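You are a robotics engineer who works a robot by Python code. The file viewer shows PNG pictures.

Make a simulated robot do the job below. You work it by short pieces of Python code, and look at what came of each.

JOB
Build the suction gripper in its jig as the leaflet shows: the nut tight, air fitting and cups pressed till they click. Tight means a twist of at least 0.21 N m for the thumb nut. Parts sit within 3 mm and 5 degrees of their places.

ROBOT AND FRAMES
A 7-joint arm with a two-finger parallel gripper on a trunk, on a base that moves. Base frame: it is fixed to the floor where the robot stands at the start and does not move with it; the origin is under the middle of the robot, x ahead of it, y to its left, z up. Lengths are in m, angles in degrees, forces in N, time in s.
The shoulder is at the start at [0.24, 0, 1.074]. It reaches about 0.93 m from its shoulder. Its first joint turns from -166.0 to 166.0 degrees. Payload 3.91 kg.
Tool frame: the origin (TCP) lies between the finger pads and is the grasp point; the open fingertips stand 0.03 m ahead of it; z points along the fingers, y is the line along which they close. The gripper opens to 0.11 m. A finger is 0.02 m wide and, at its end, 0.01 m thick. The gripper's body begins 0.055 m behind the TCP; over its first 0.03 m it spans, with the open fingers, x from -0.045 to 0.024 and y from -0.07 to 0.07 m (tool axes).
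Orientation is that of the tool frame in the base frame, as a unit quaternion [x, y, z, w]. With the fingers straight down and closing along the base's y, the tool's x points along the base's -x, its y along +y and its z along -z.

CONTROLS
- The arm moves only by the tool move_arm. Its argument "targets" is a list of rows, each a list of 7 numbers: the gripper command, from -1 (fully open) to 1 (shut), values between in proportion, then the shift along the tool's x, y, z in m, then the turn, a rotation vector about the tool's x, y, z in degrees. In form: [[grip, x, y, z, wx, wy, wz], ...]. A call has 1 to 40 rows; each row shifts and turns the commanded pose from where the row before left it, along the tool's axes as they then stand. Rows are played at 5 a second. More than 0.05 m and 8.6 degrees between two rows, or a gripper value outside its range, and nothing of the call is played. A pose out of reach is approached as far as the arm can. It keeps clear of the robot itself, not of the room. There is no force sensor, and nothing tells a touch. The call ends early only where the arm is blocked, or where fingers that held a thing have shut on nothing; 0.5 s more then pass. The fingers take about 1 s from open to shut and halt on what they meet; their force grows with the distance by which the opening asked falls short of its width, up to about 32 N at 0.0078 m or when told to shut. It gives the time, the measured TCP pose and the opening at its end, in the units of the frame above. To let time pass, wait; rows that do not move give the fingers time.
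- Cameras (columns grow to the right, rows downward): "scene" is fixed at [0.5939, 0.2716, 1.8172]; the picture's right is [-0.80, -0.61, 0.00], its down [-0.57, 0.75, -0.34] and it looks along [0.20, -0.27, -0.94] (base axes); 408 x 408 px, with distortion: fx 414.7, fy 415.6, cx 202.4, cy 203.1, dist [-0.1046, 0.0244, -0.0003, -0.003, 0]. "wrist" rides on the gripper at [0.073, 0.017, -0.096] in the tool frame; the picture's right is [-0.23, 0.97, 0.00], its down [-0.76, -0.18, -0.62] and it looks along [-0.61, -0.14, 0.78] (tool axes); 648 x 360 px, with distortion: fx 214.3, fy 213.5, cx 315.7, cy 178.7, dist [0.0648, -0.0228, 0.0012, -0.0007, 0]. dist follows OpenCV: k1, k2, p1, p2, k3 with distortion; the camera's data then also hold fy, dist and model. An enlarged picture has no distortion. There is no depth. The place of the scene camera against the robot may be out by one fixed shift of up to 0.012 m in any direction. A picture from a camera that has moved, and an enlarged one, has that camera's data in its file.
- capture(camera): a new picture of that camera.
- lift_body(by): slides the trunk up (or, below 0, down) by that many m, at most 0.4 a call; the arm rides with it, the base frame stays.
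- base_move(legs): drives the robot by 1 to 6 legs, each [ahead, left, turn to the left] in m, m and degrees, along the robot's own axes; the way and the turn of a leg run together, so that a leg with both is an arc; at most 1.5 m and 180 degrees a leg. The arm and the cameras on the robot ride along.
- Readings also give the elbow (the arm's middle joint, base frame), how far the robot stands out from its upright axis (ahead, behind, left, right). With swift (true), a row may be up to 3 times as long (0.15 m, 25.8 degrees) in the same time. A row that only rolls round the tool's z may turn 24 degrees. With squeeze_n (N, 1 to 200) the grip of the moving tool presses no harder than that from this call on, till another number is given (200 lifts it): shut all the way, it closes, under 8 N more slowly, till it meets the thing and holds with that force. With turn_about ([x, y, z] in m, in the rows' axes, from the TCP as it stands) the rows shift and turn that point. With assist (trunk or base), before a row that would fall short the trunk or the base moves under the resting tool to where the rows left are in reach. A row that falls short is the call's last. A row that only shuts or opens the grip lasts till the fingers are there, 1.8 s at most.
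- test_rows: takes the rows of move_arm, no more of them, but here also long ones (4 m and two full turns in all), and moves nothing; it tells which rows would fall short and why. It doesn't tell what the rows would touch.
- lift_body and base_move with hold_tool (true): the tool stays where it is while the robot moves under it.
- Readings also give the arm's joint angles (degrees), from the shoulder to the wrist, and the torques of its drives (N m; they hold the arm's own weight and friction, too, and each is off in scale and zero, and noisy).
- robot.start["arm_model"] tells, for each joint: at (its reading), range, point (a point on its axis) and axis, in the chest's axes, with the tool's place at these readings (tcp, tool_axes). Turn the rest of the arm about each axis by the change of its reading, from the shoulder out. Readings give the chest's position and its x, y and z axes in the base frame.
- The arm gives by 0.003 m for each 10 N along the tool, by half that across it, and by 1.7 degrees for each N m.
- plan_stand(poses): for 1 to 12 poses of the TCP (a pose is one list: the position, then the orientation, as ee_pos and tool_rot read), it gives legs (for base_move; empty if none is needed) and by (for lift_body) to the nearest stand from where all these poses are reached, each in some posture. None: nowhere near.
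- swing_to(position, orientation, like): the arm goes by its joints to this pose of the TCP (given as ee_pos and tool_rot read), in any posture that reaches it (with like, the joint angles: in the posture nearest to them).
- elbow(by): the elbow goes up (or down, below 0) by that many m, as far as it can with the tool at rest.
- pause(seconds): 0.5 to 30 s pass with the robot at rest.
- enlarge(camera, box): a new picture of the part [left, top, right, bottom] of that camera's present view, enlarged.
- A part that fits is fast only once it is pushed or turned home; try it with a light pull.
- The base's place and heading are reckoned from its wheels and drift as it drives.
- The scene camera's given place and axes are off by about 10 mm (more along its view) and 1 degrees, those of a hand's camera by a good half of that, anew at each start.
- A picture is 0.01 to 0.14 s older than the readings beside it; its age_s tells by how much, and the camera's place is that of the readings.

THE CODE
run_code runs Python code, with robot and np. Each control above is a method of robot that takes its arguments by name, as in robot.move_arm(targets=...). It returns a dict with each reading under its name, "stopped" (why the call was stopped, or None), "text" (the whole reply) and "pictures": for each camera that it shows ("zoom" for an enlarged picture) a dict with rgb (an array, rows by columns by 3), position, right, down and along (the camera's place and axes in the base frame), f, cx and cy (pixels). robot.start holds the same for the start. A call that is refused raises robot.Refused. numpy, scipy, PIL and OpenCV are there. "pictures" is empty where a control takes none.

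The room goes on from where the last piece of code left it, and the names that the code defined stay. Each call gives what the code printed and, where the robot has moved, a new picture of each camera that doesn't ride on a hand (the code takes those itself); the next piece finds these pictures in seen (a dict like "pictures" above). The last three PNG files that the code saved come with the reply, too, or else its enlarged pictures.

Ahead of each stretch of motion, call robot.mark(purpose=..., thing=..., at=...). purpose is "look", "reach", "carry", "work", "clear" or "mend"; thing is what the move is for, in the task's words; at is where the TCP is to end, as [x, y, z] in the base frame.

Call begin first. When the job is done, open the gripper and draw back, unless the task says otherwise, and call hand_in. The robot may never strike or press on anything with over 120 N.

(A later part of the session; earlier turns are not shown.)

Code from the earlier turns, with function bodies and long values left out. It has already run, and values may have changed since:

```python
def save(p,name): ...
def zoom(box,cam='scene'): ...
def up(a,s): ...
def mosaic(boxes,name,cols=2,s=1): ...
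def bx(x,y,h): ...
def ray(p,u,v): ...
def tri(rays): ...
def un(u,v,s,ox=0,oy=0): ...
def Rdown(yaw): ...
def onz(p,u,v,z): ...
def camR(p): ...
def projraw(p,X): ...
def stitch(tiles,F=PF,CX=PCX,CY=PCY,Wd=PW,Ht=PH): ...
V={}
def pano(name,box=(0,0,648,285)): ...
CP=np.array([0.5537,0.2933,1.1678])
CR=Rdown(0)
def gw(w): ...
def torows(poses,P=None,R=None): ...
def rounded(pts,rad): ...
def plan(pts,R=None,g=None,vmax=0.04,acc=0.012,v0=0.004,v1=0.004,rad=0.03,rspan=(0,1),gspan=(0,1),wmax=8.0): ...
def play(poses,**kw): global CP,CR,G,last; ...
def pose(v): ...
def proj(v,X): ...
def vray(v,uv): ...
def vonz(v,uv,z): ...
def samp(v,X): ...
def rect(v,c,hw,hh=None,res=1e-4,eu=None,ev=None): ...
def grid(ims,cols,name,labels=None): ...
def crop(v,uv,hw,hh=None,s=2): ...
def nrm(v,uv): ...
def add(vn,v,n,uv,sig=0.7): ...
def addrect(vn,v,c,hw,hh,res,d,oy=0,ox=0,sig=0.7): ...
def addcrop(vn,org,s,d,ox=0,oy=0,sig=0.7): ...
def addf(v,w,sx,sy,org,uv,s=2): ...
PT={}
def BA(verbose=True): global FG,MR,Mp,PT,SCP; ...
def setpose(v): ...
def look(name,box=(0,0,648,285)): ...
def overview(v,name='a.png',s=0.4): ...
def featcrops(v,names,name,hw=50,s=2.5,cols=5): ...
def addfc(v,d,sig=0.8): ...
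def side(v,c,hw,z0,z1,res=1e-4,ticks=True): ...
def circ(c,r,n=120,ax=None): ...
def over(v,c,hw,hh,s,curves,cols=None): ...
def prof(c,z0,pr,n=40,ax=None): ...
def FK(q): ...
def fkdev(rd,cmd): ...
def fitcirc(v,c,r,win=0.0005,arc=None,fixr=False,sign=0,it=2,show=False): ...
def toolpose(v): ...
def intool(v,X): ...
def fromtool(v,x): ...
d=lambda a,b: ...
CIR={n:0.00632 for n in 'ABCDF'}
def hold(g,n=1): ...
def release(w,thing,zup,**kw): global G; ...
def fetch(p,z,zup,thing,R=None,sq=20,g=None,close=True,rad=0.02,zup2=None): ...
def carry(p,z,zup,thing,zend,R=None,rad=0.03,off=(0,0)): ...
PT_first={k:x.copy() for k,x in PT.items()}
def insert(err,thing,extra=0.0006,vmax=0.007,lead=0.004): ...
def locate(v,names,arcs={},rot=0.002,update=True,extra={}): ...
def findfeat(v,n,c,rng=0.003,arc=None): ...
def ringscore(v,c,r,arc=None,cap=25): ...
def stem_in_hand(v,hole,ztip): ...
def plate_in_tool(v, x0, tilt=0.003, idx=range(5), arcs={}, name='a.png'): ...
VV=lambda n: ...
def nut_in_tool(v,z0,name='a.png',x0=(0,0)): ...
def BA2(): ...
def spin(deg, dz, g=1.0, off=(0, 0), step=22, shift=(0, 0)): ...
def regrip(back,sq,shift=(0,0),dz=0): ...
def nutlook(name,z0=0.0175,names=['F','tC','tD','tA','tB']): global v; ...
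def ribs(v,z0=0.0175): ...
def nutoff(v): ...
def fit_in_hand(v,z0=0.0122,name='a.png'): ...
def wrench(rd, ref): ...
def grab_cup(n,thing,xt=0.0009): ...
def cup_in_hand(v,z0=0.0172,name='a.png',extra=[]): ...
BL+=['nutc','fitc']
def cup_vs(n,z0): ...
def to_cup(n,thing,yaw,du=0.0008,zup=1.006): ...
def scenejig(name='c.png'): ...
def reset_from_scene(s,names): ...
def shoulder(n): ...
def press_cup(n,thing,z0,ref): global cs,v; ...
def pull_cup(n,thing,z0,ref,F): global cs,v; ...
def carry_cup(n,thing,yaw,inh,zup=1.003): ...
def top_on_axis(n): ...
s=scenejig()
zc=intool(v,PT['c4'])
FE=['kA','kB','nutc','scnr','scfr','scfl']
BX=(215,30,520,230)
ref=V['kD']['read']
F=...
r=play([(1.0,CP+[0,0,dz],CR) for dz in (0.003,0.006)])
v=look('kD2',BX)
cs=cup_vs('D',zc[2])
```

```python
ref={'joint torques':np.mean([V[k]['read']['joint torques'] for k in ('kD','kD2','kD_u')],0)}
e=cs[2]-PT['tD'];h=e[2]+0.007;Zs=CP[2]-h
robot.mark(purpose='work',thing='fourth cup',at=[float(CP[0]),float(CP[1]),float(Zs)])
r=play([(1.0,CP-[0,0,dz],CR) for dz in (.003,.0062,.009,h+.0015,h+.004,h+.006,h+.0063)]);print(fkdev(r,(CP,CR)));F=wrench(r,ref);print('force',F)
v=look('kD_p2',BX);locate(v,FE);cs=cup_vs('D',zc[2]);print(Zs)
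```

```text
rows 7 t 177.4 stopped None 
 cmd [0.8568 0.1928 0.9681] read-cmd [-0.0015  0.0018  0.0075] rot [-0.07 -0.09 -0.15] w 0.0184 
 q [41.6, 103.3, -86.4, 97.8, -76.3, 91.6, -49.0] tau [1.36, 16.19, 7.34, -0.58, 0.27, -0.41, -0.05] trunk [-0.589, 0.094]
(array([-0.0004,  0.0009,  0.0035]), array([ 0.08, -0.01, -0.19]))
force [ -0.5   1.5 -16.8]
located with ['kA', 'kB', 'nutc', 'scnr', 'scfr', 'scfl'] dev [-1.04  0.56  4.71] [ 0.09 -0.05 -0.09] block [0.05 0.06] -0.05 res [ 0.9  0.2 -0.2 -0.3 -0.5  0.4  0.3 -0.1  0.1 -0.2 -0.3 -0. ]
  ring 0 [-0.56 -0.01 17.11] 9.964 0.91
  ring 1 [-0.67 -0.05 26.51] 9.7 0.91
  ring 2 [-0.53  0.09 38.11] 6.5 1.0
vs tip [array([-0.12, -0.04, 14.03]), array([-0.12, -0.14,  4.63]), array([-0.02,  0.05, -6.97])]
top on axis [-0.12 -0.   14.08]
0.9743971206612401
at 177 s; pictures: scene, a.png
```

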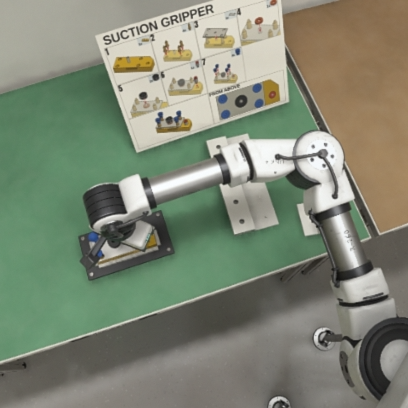

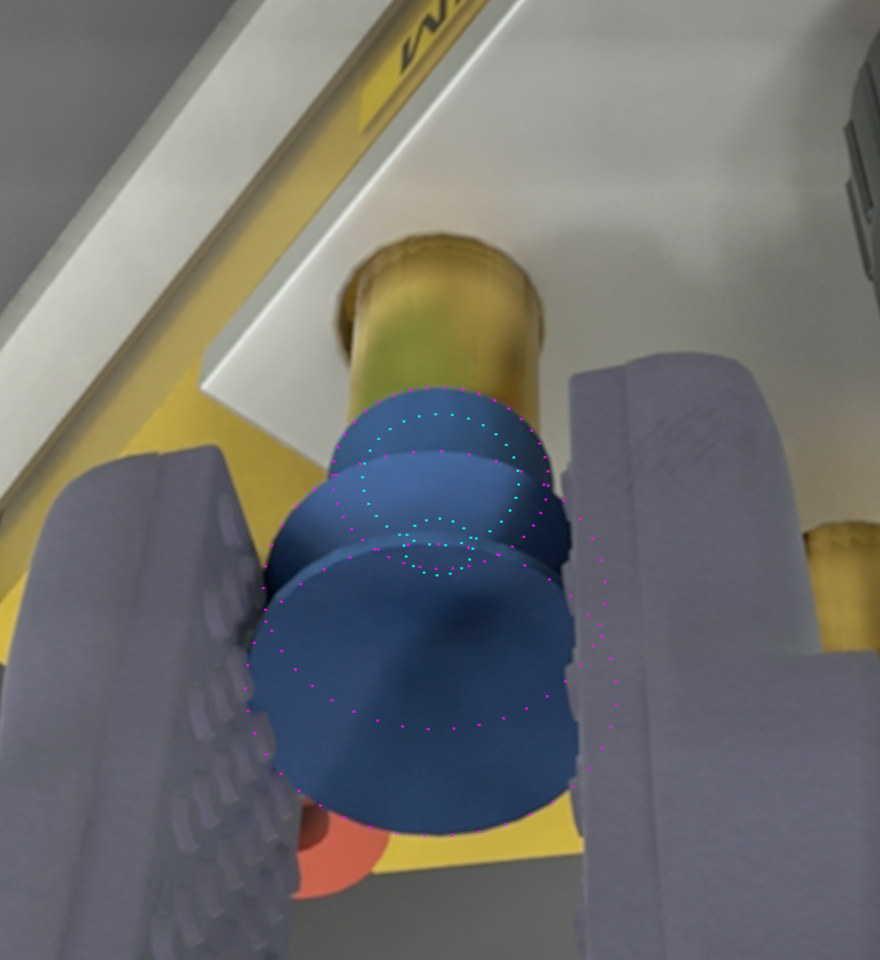

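```python
robot.mark(purpose='work',thing='fourth cup',at=[float(CP[0]),float(CP[1]),float(Zs+0.0017)])
r=play([(1.0,np.array([CP[0],CP[1]-0.0001,Zs+dz]),CR) for dz in (-.003,0,.0011,.0017)]);print(fkdev(r,(CP,CR)));F=wrench(r,ref);print('force',F)
v=look('kD_u2',BX);locate(v,FE);cs=cup_vs('D',zc[2])
print({n:(v['ob'][n]-V['kD_p2']['ob'][n]).round(1) for n in v['ob'] if n in V['kD_p2']['ob']})
```

```text
rows 4 t 178.4 stopped None 
 cmd [0.8568 0.1927 0.9761] read-cmd [-0.0008  0.0016 -0.0017] rot [-0.09  0.07 -0.15] w 0.0184 
 q [41.5, 103.4, -86.3, 97.6, -76.1, 91.9, -49.1] tau [1.96, 24.08, 16.83, -2.25, -0.03, -0.29, 0.06] trunk [-0.589, 0.094]
(array([-0.0005,  0.0009, -0.0029]), array([-0.01,  0.16, -0.16]))
force [0.1 0.4 7.3]
located with ['kA', 'kB', 'nutc', 'scnr', 'scfr', 'scfl'] dev [-0.62  0.97 -3.3 ] [ 0.05  0.13 -0.03] block [0.24 0.25] 0.0 res [ 0.6  0.1 -0.1 -0.2 -0.6  0.4  0.2 -0.1  0.2 -0.3 -0.3 -0. ]
  ring 0 [-0.56 -0.03 17.11] 9.965 0.93
  ring 1 [-0.68 -0.04 26.51] 9.7 0.91
  ring 2 [-0.54  0.08 38.11] 6.5 1.0
vs tip [array([-0.02, -0.  , 14.02]), array([-0.02, -0.11,  4.62]), array([ 0.03,  0.07, -6.98])]
top on axis [-0.02 -0.   14.02]
{'kA': array([0.3, 2.7]), 'kB': array([-0.4,  1.7]), 'nutc': array([-0.2,  1.2]), 'scnr': array([-0.7,  0. ]), 'scfr': array([-1.5,  0.9]), 'scfl': array([-0.3,  4. ])}
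at 178 s; pictures: scene, a.png
```

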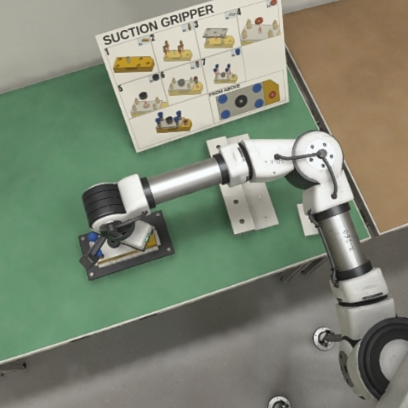

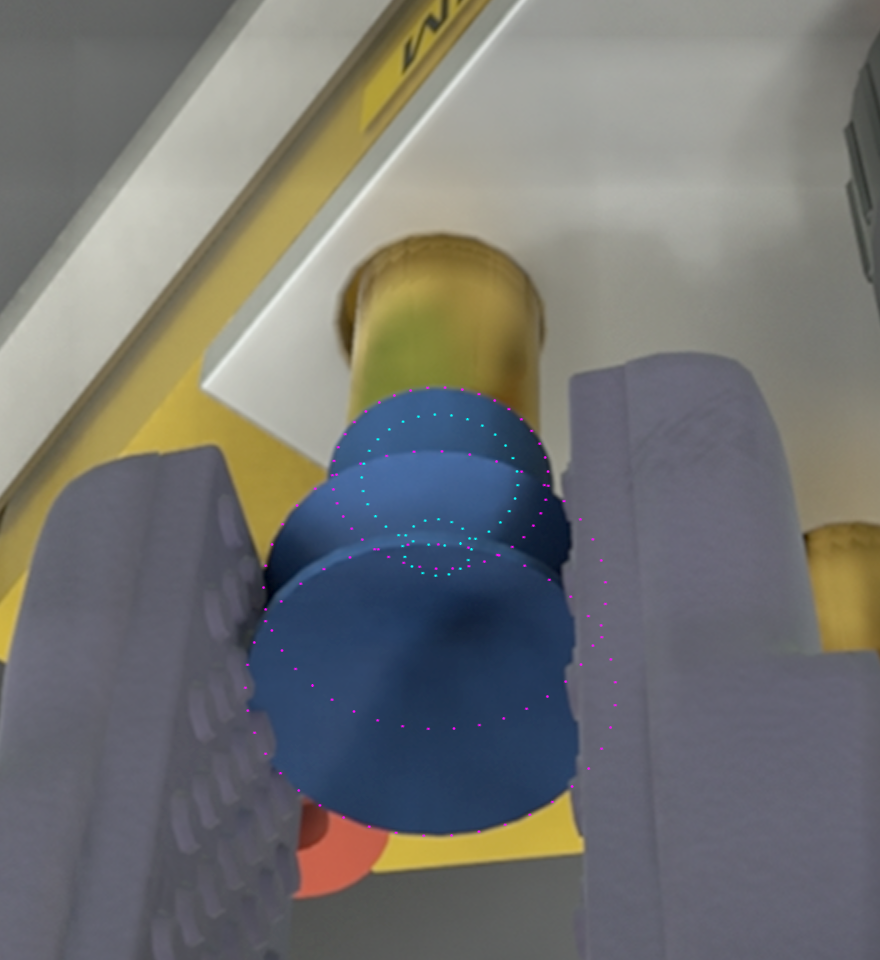

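```python
robot.mark(purpose='clear',thing='fourth cup',at=[0.75,0.08,1.06])
play(hold(gw(0.028)))
r=play(plan([[CP[0],CP[1],1.03],[0.75,0.08,1.06]],g=-1.0,rad=0.025,gspan=(.3,1)))
s=scenejig()
for n in 'ABCD':
    c_,rr,q=findfeat(s,'cup',PT['k'+n] if n!='D' else PT['tD']+[0,0,.0142],0.002);PT['k'+n]=c_;CIR['k'+n]=.01;print(n,((c_-PT_first[n])*1e3).round(1),round(rr*1e3,2),round(q,2))
reset_from_scene(s,['nutc','fitc']);print(PT['nutc']-PT_first['stud'],PT['fitc']-PT_first['F'])
v=look('end',(330,0,648,200))
grid([crop(v,proj(v,PT['nutc']-[0.005,0.01,.01]),520,400,1.3)],1,'a.png');print(proj(v,PT['nutc']))
```

```text
rows 1 t 179.2 stopped None 
 cmd [0.8568 0.1927 0.9761] read-cmd [ 0.0001  0.0011 -0.0002] rot [-0.02  0.16 -0.15] w 0.0283 
 q [41.5, 103.6, -86.1, 97.5, -75.9, 92.0, -49.2] tau [1.56, 21.41, 13.29, -1.77, -0.05, -0.25, -0.02] trunk [-0.589, 0.094]
rows 8 t 181.2 stopped None 
 cmd [0.75 0.08 1.06] read-cmd [-0.0015  0.0023 -0.0008] rot [ 0.34 -0.12  0.01] w 0.1102 
 q [66.7, 106.9, -70.4, 115.0, -66.0, 99.3, -52.7] tau [1.58, 17.36, 11.81, -3.17, 0.16, -0.09, 0.03] trunk [-0.589, 0.094]
A [ 0.4 -0.3 47.1] 10.01 0.97
B [ 0.1 -0.4 47.1] 9.95 0.92
C [ 0.6 -0.5 47.1] 10.01 0.94
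D [ 0.3 -0.5 47.1] 9.93 0.95
nutc [0.24 0.08 0.  ] 4.31 0.94
fitc [0.25 0.08 0.  ] 2.92 0.91
[ 0.0007131  -0.0005491   0.00617314] [ 0.0007803  -0.00062497  0.02087314]
[3182.57161506 -393.12638672]
at 181 s; pictures: scene, c.png, a.png
```

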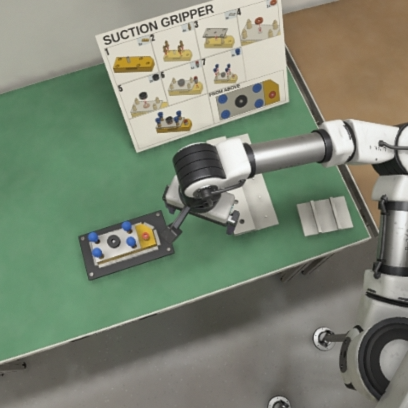

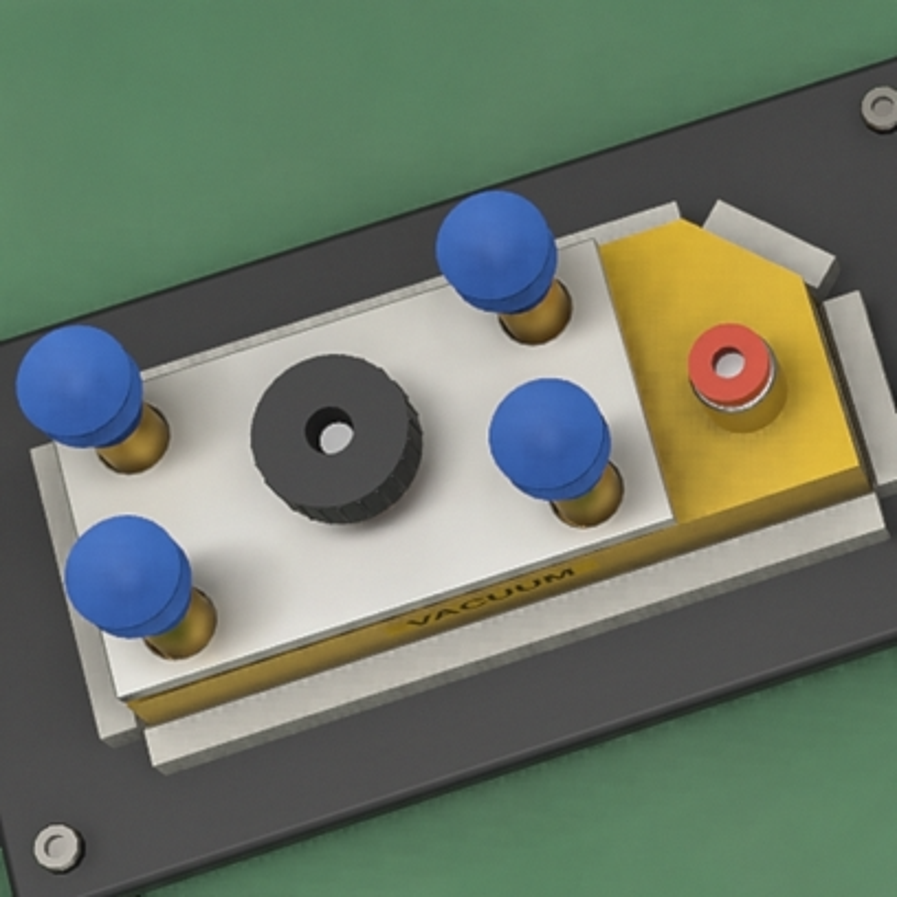

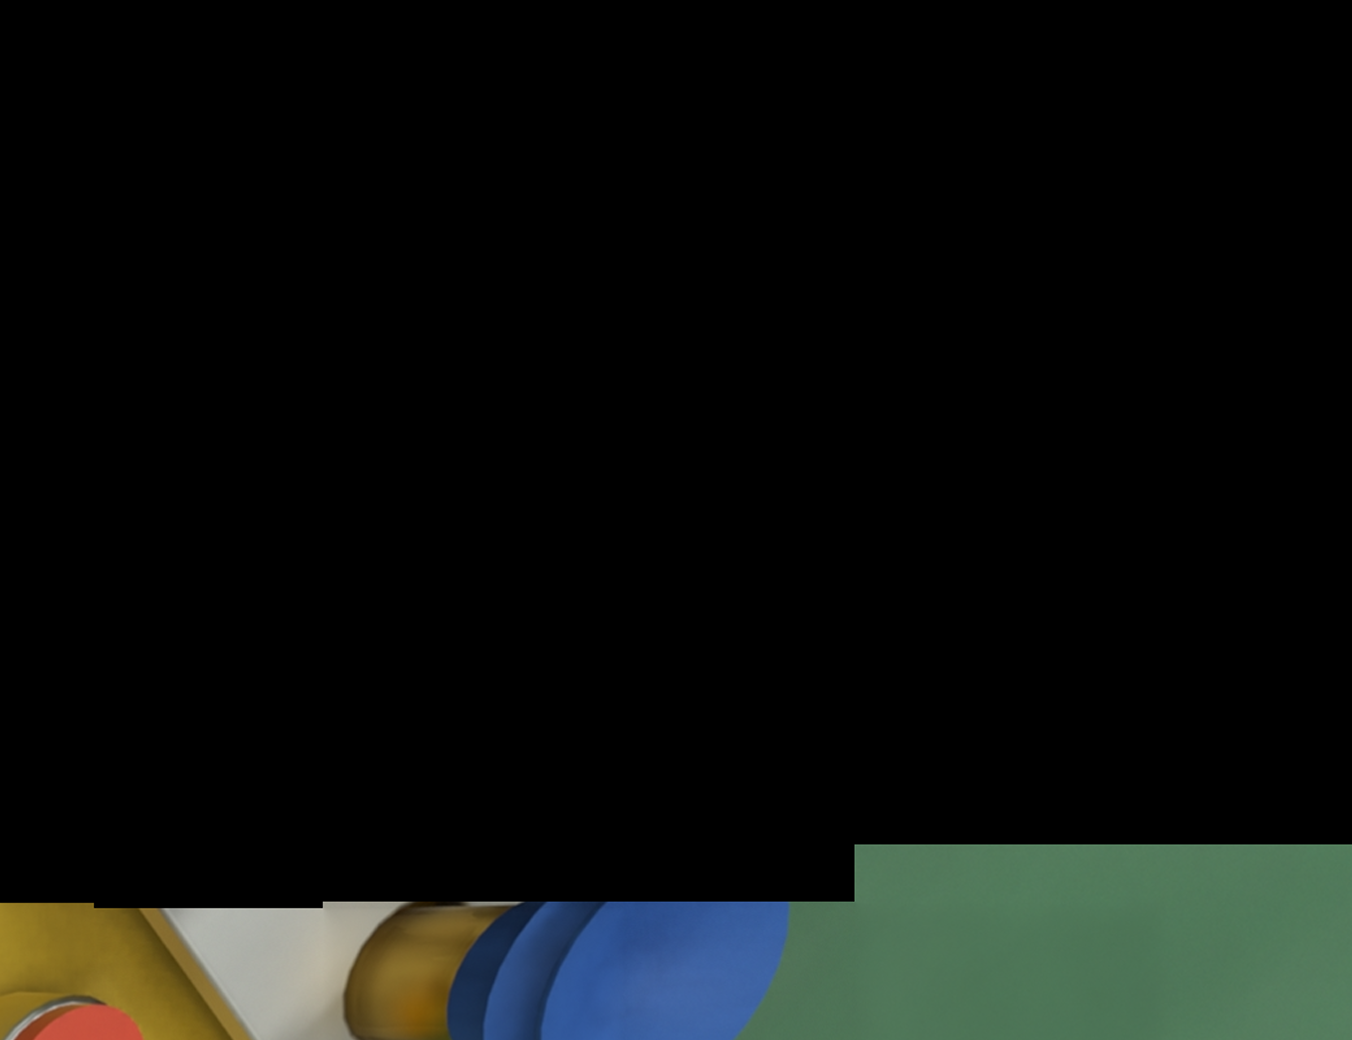

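Request:
hand_in()

```text
Handed in.
```

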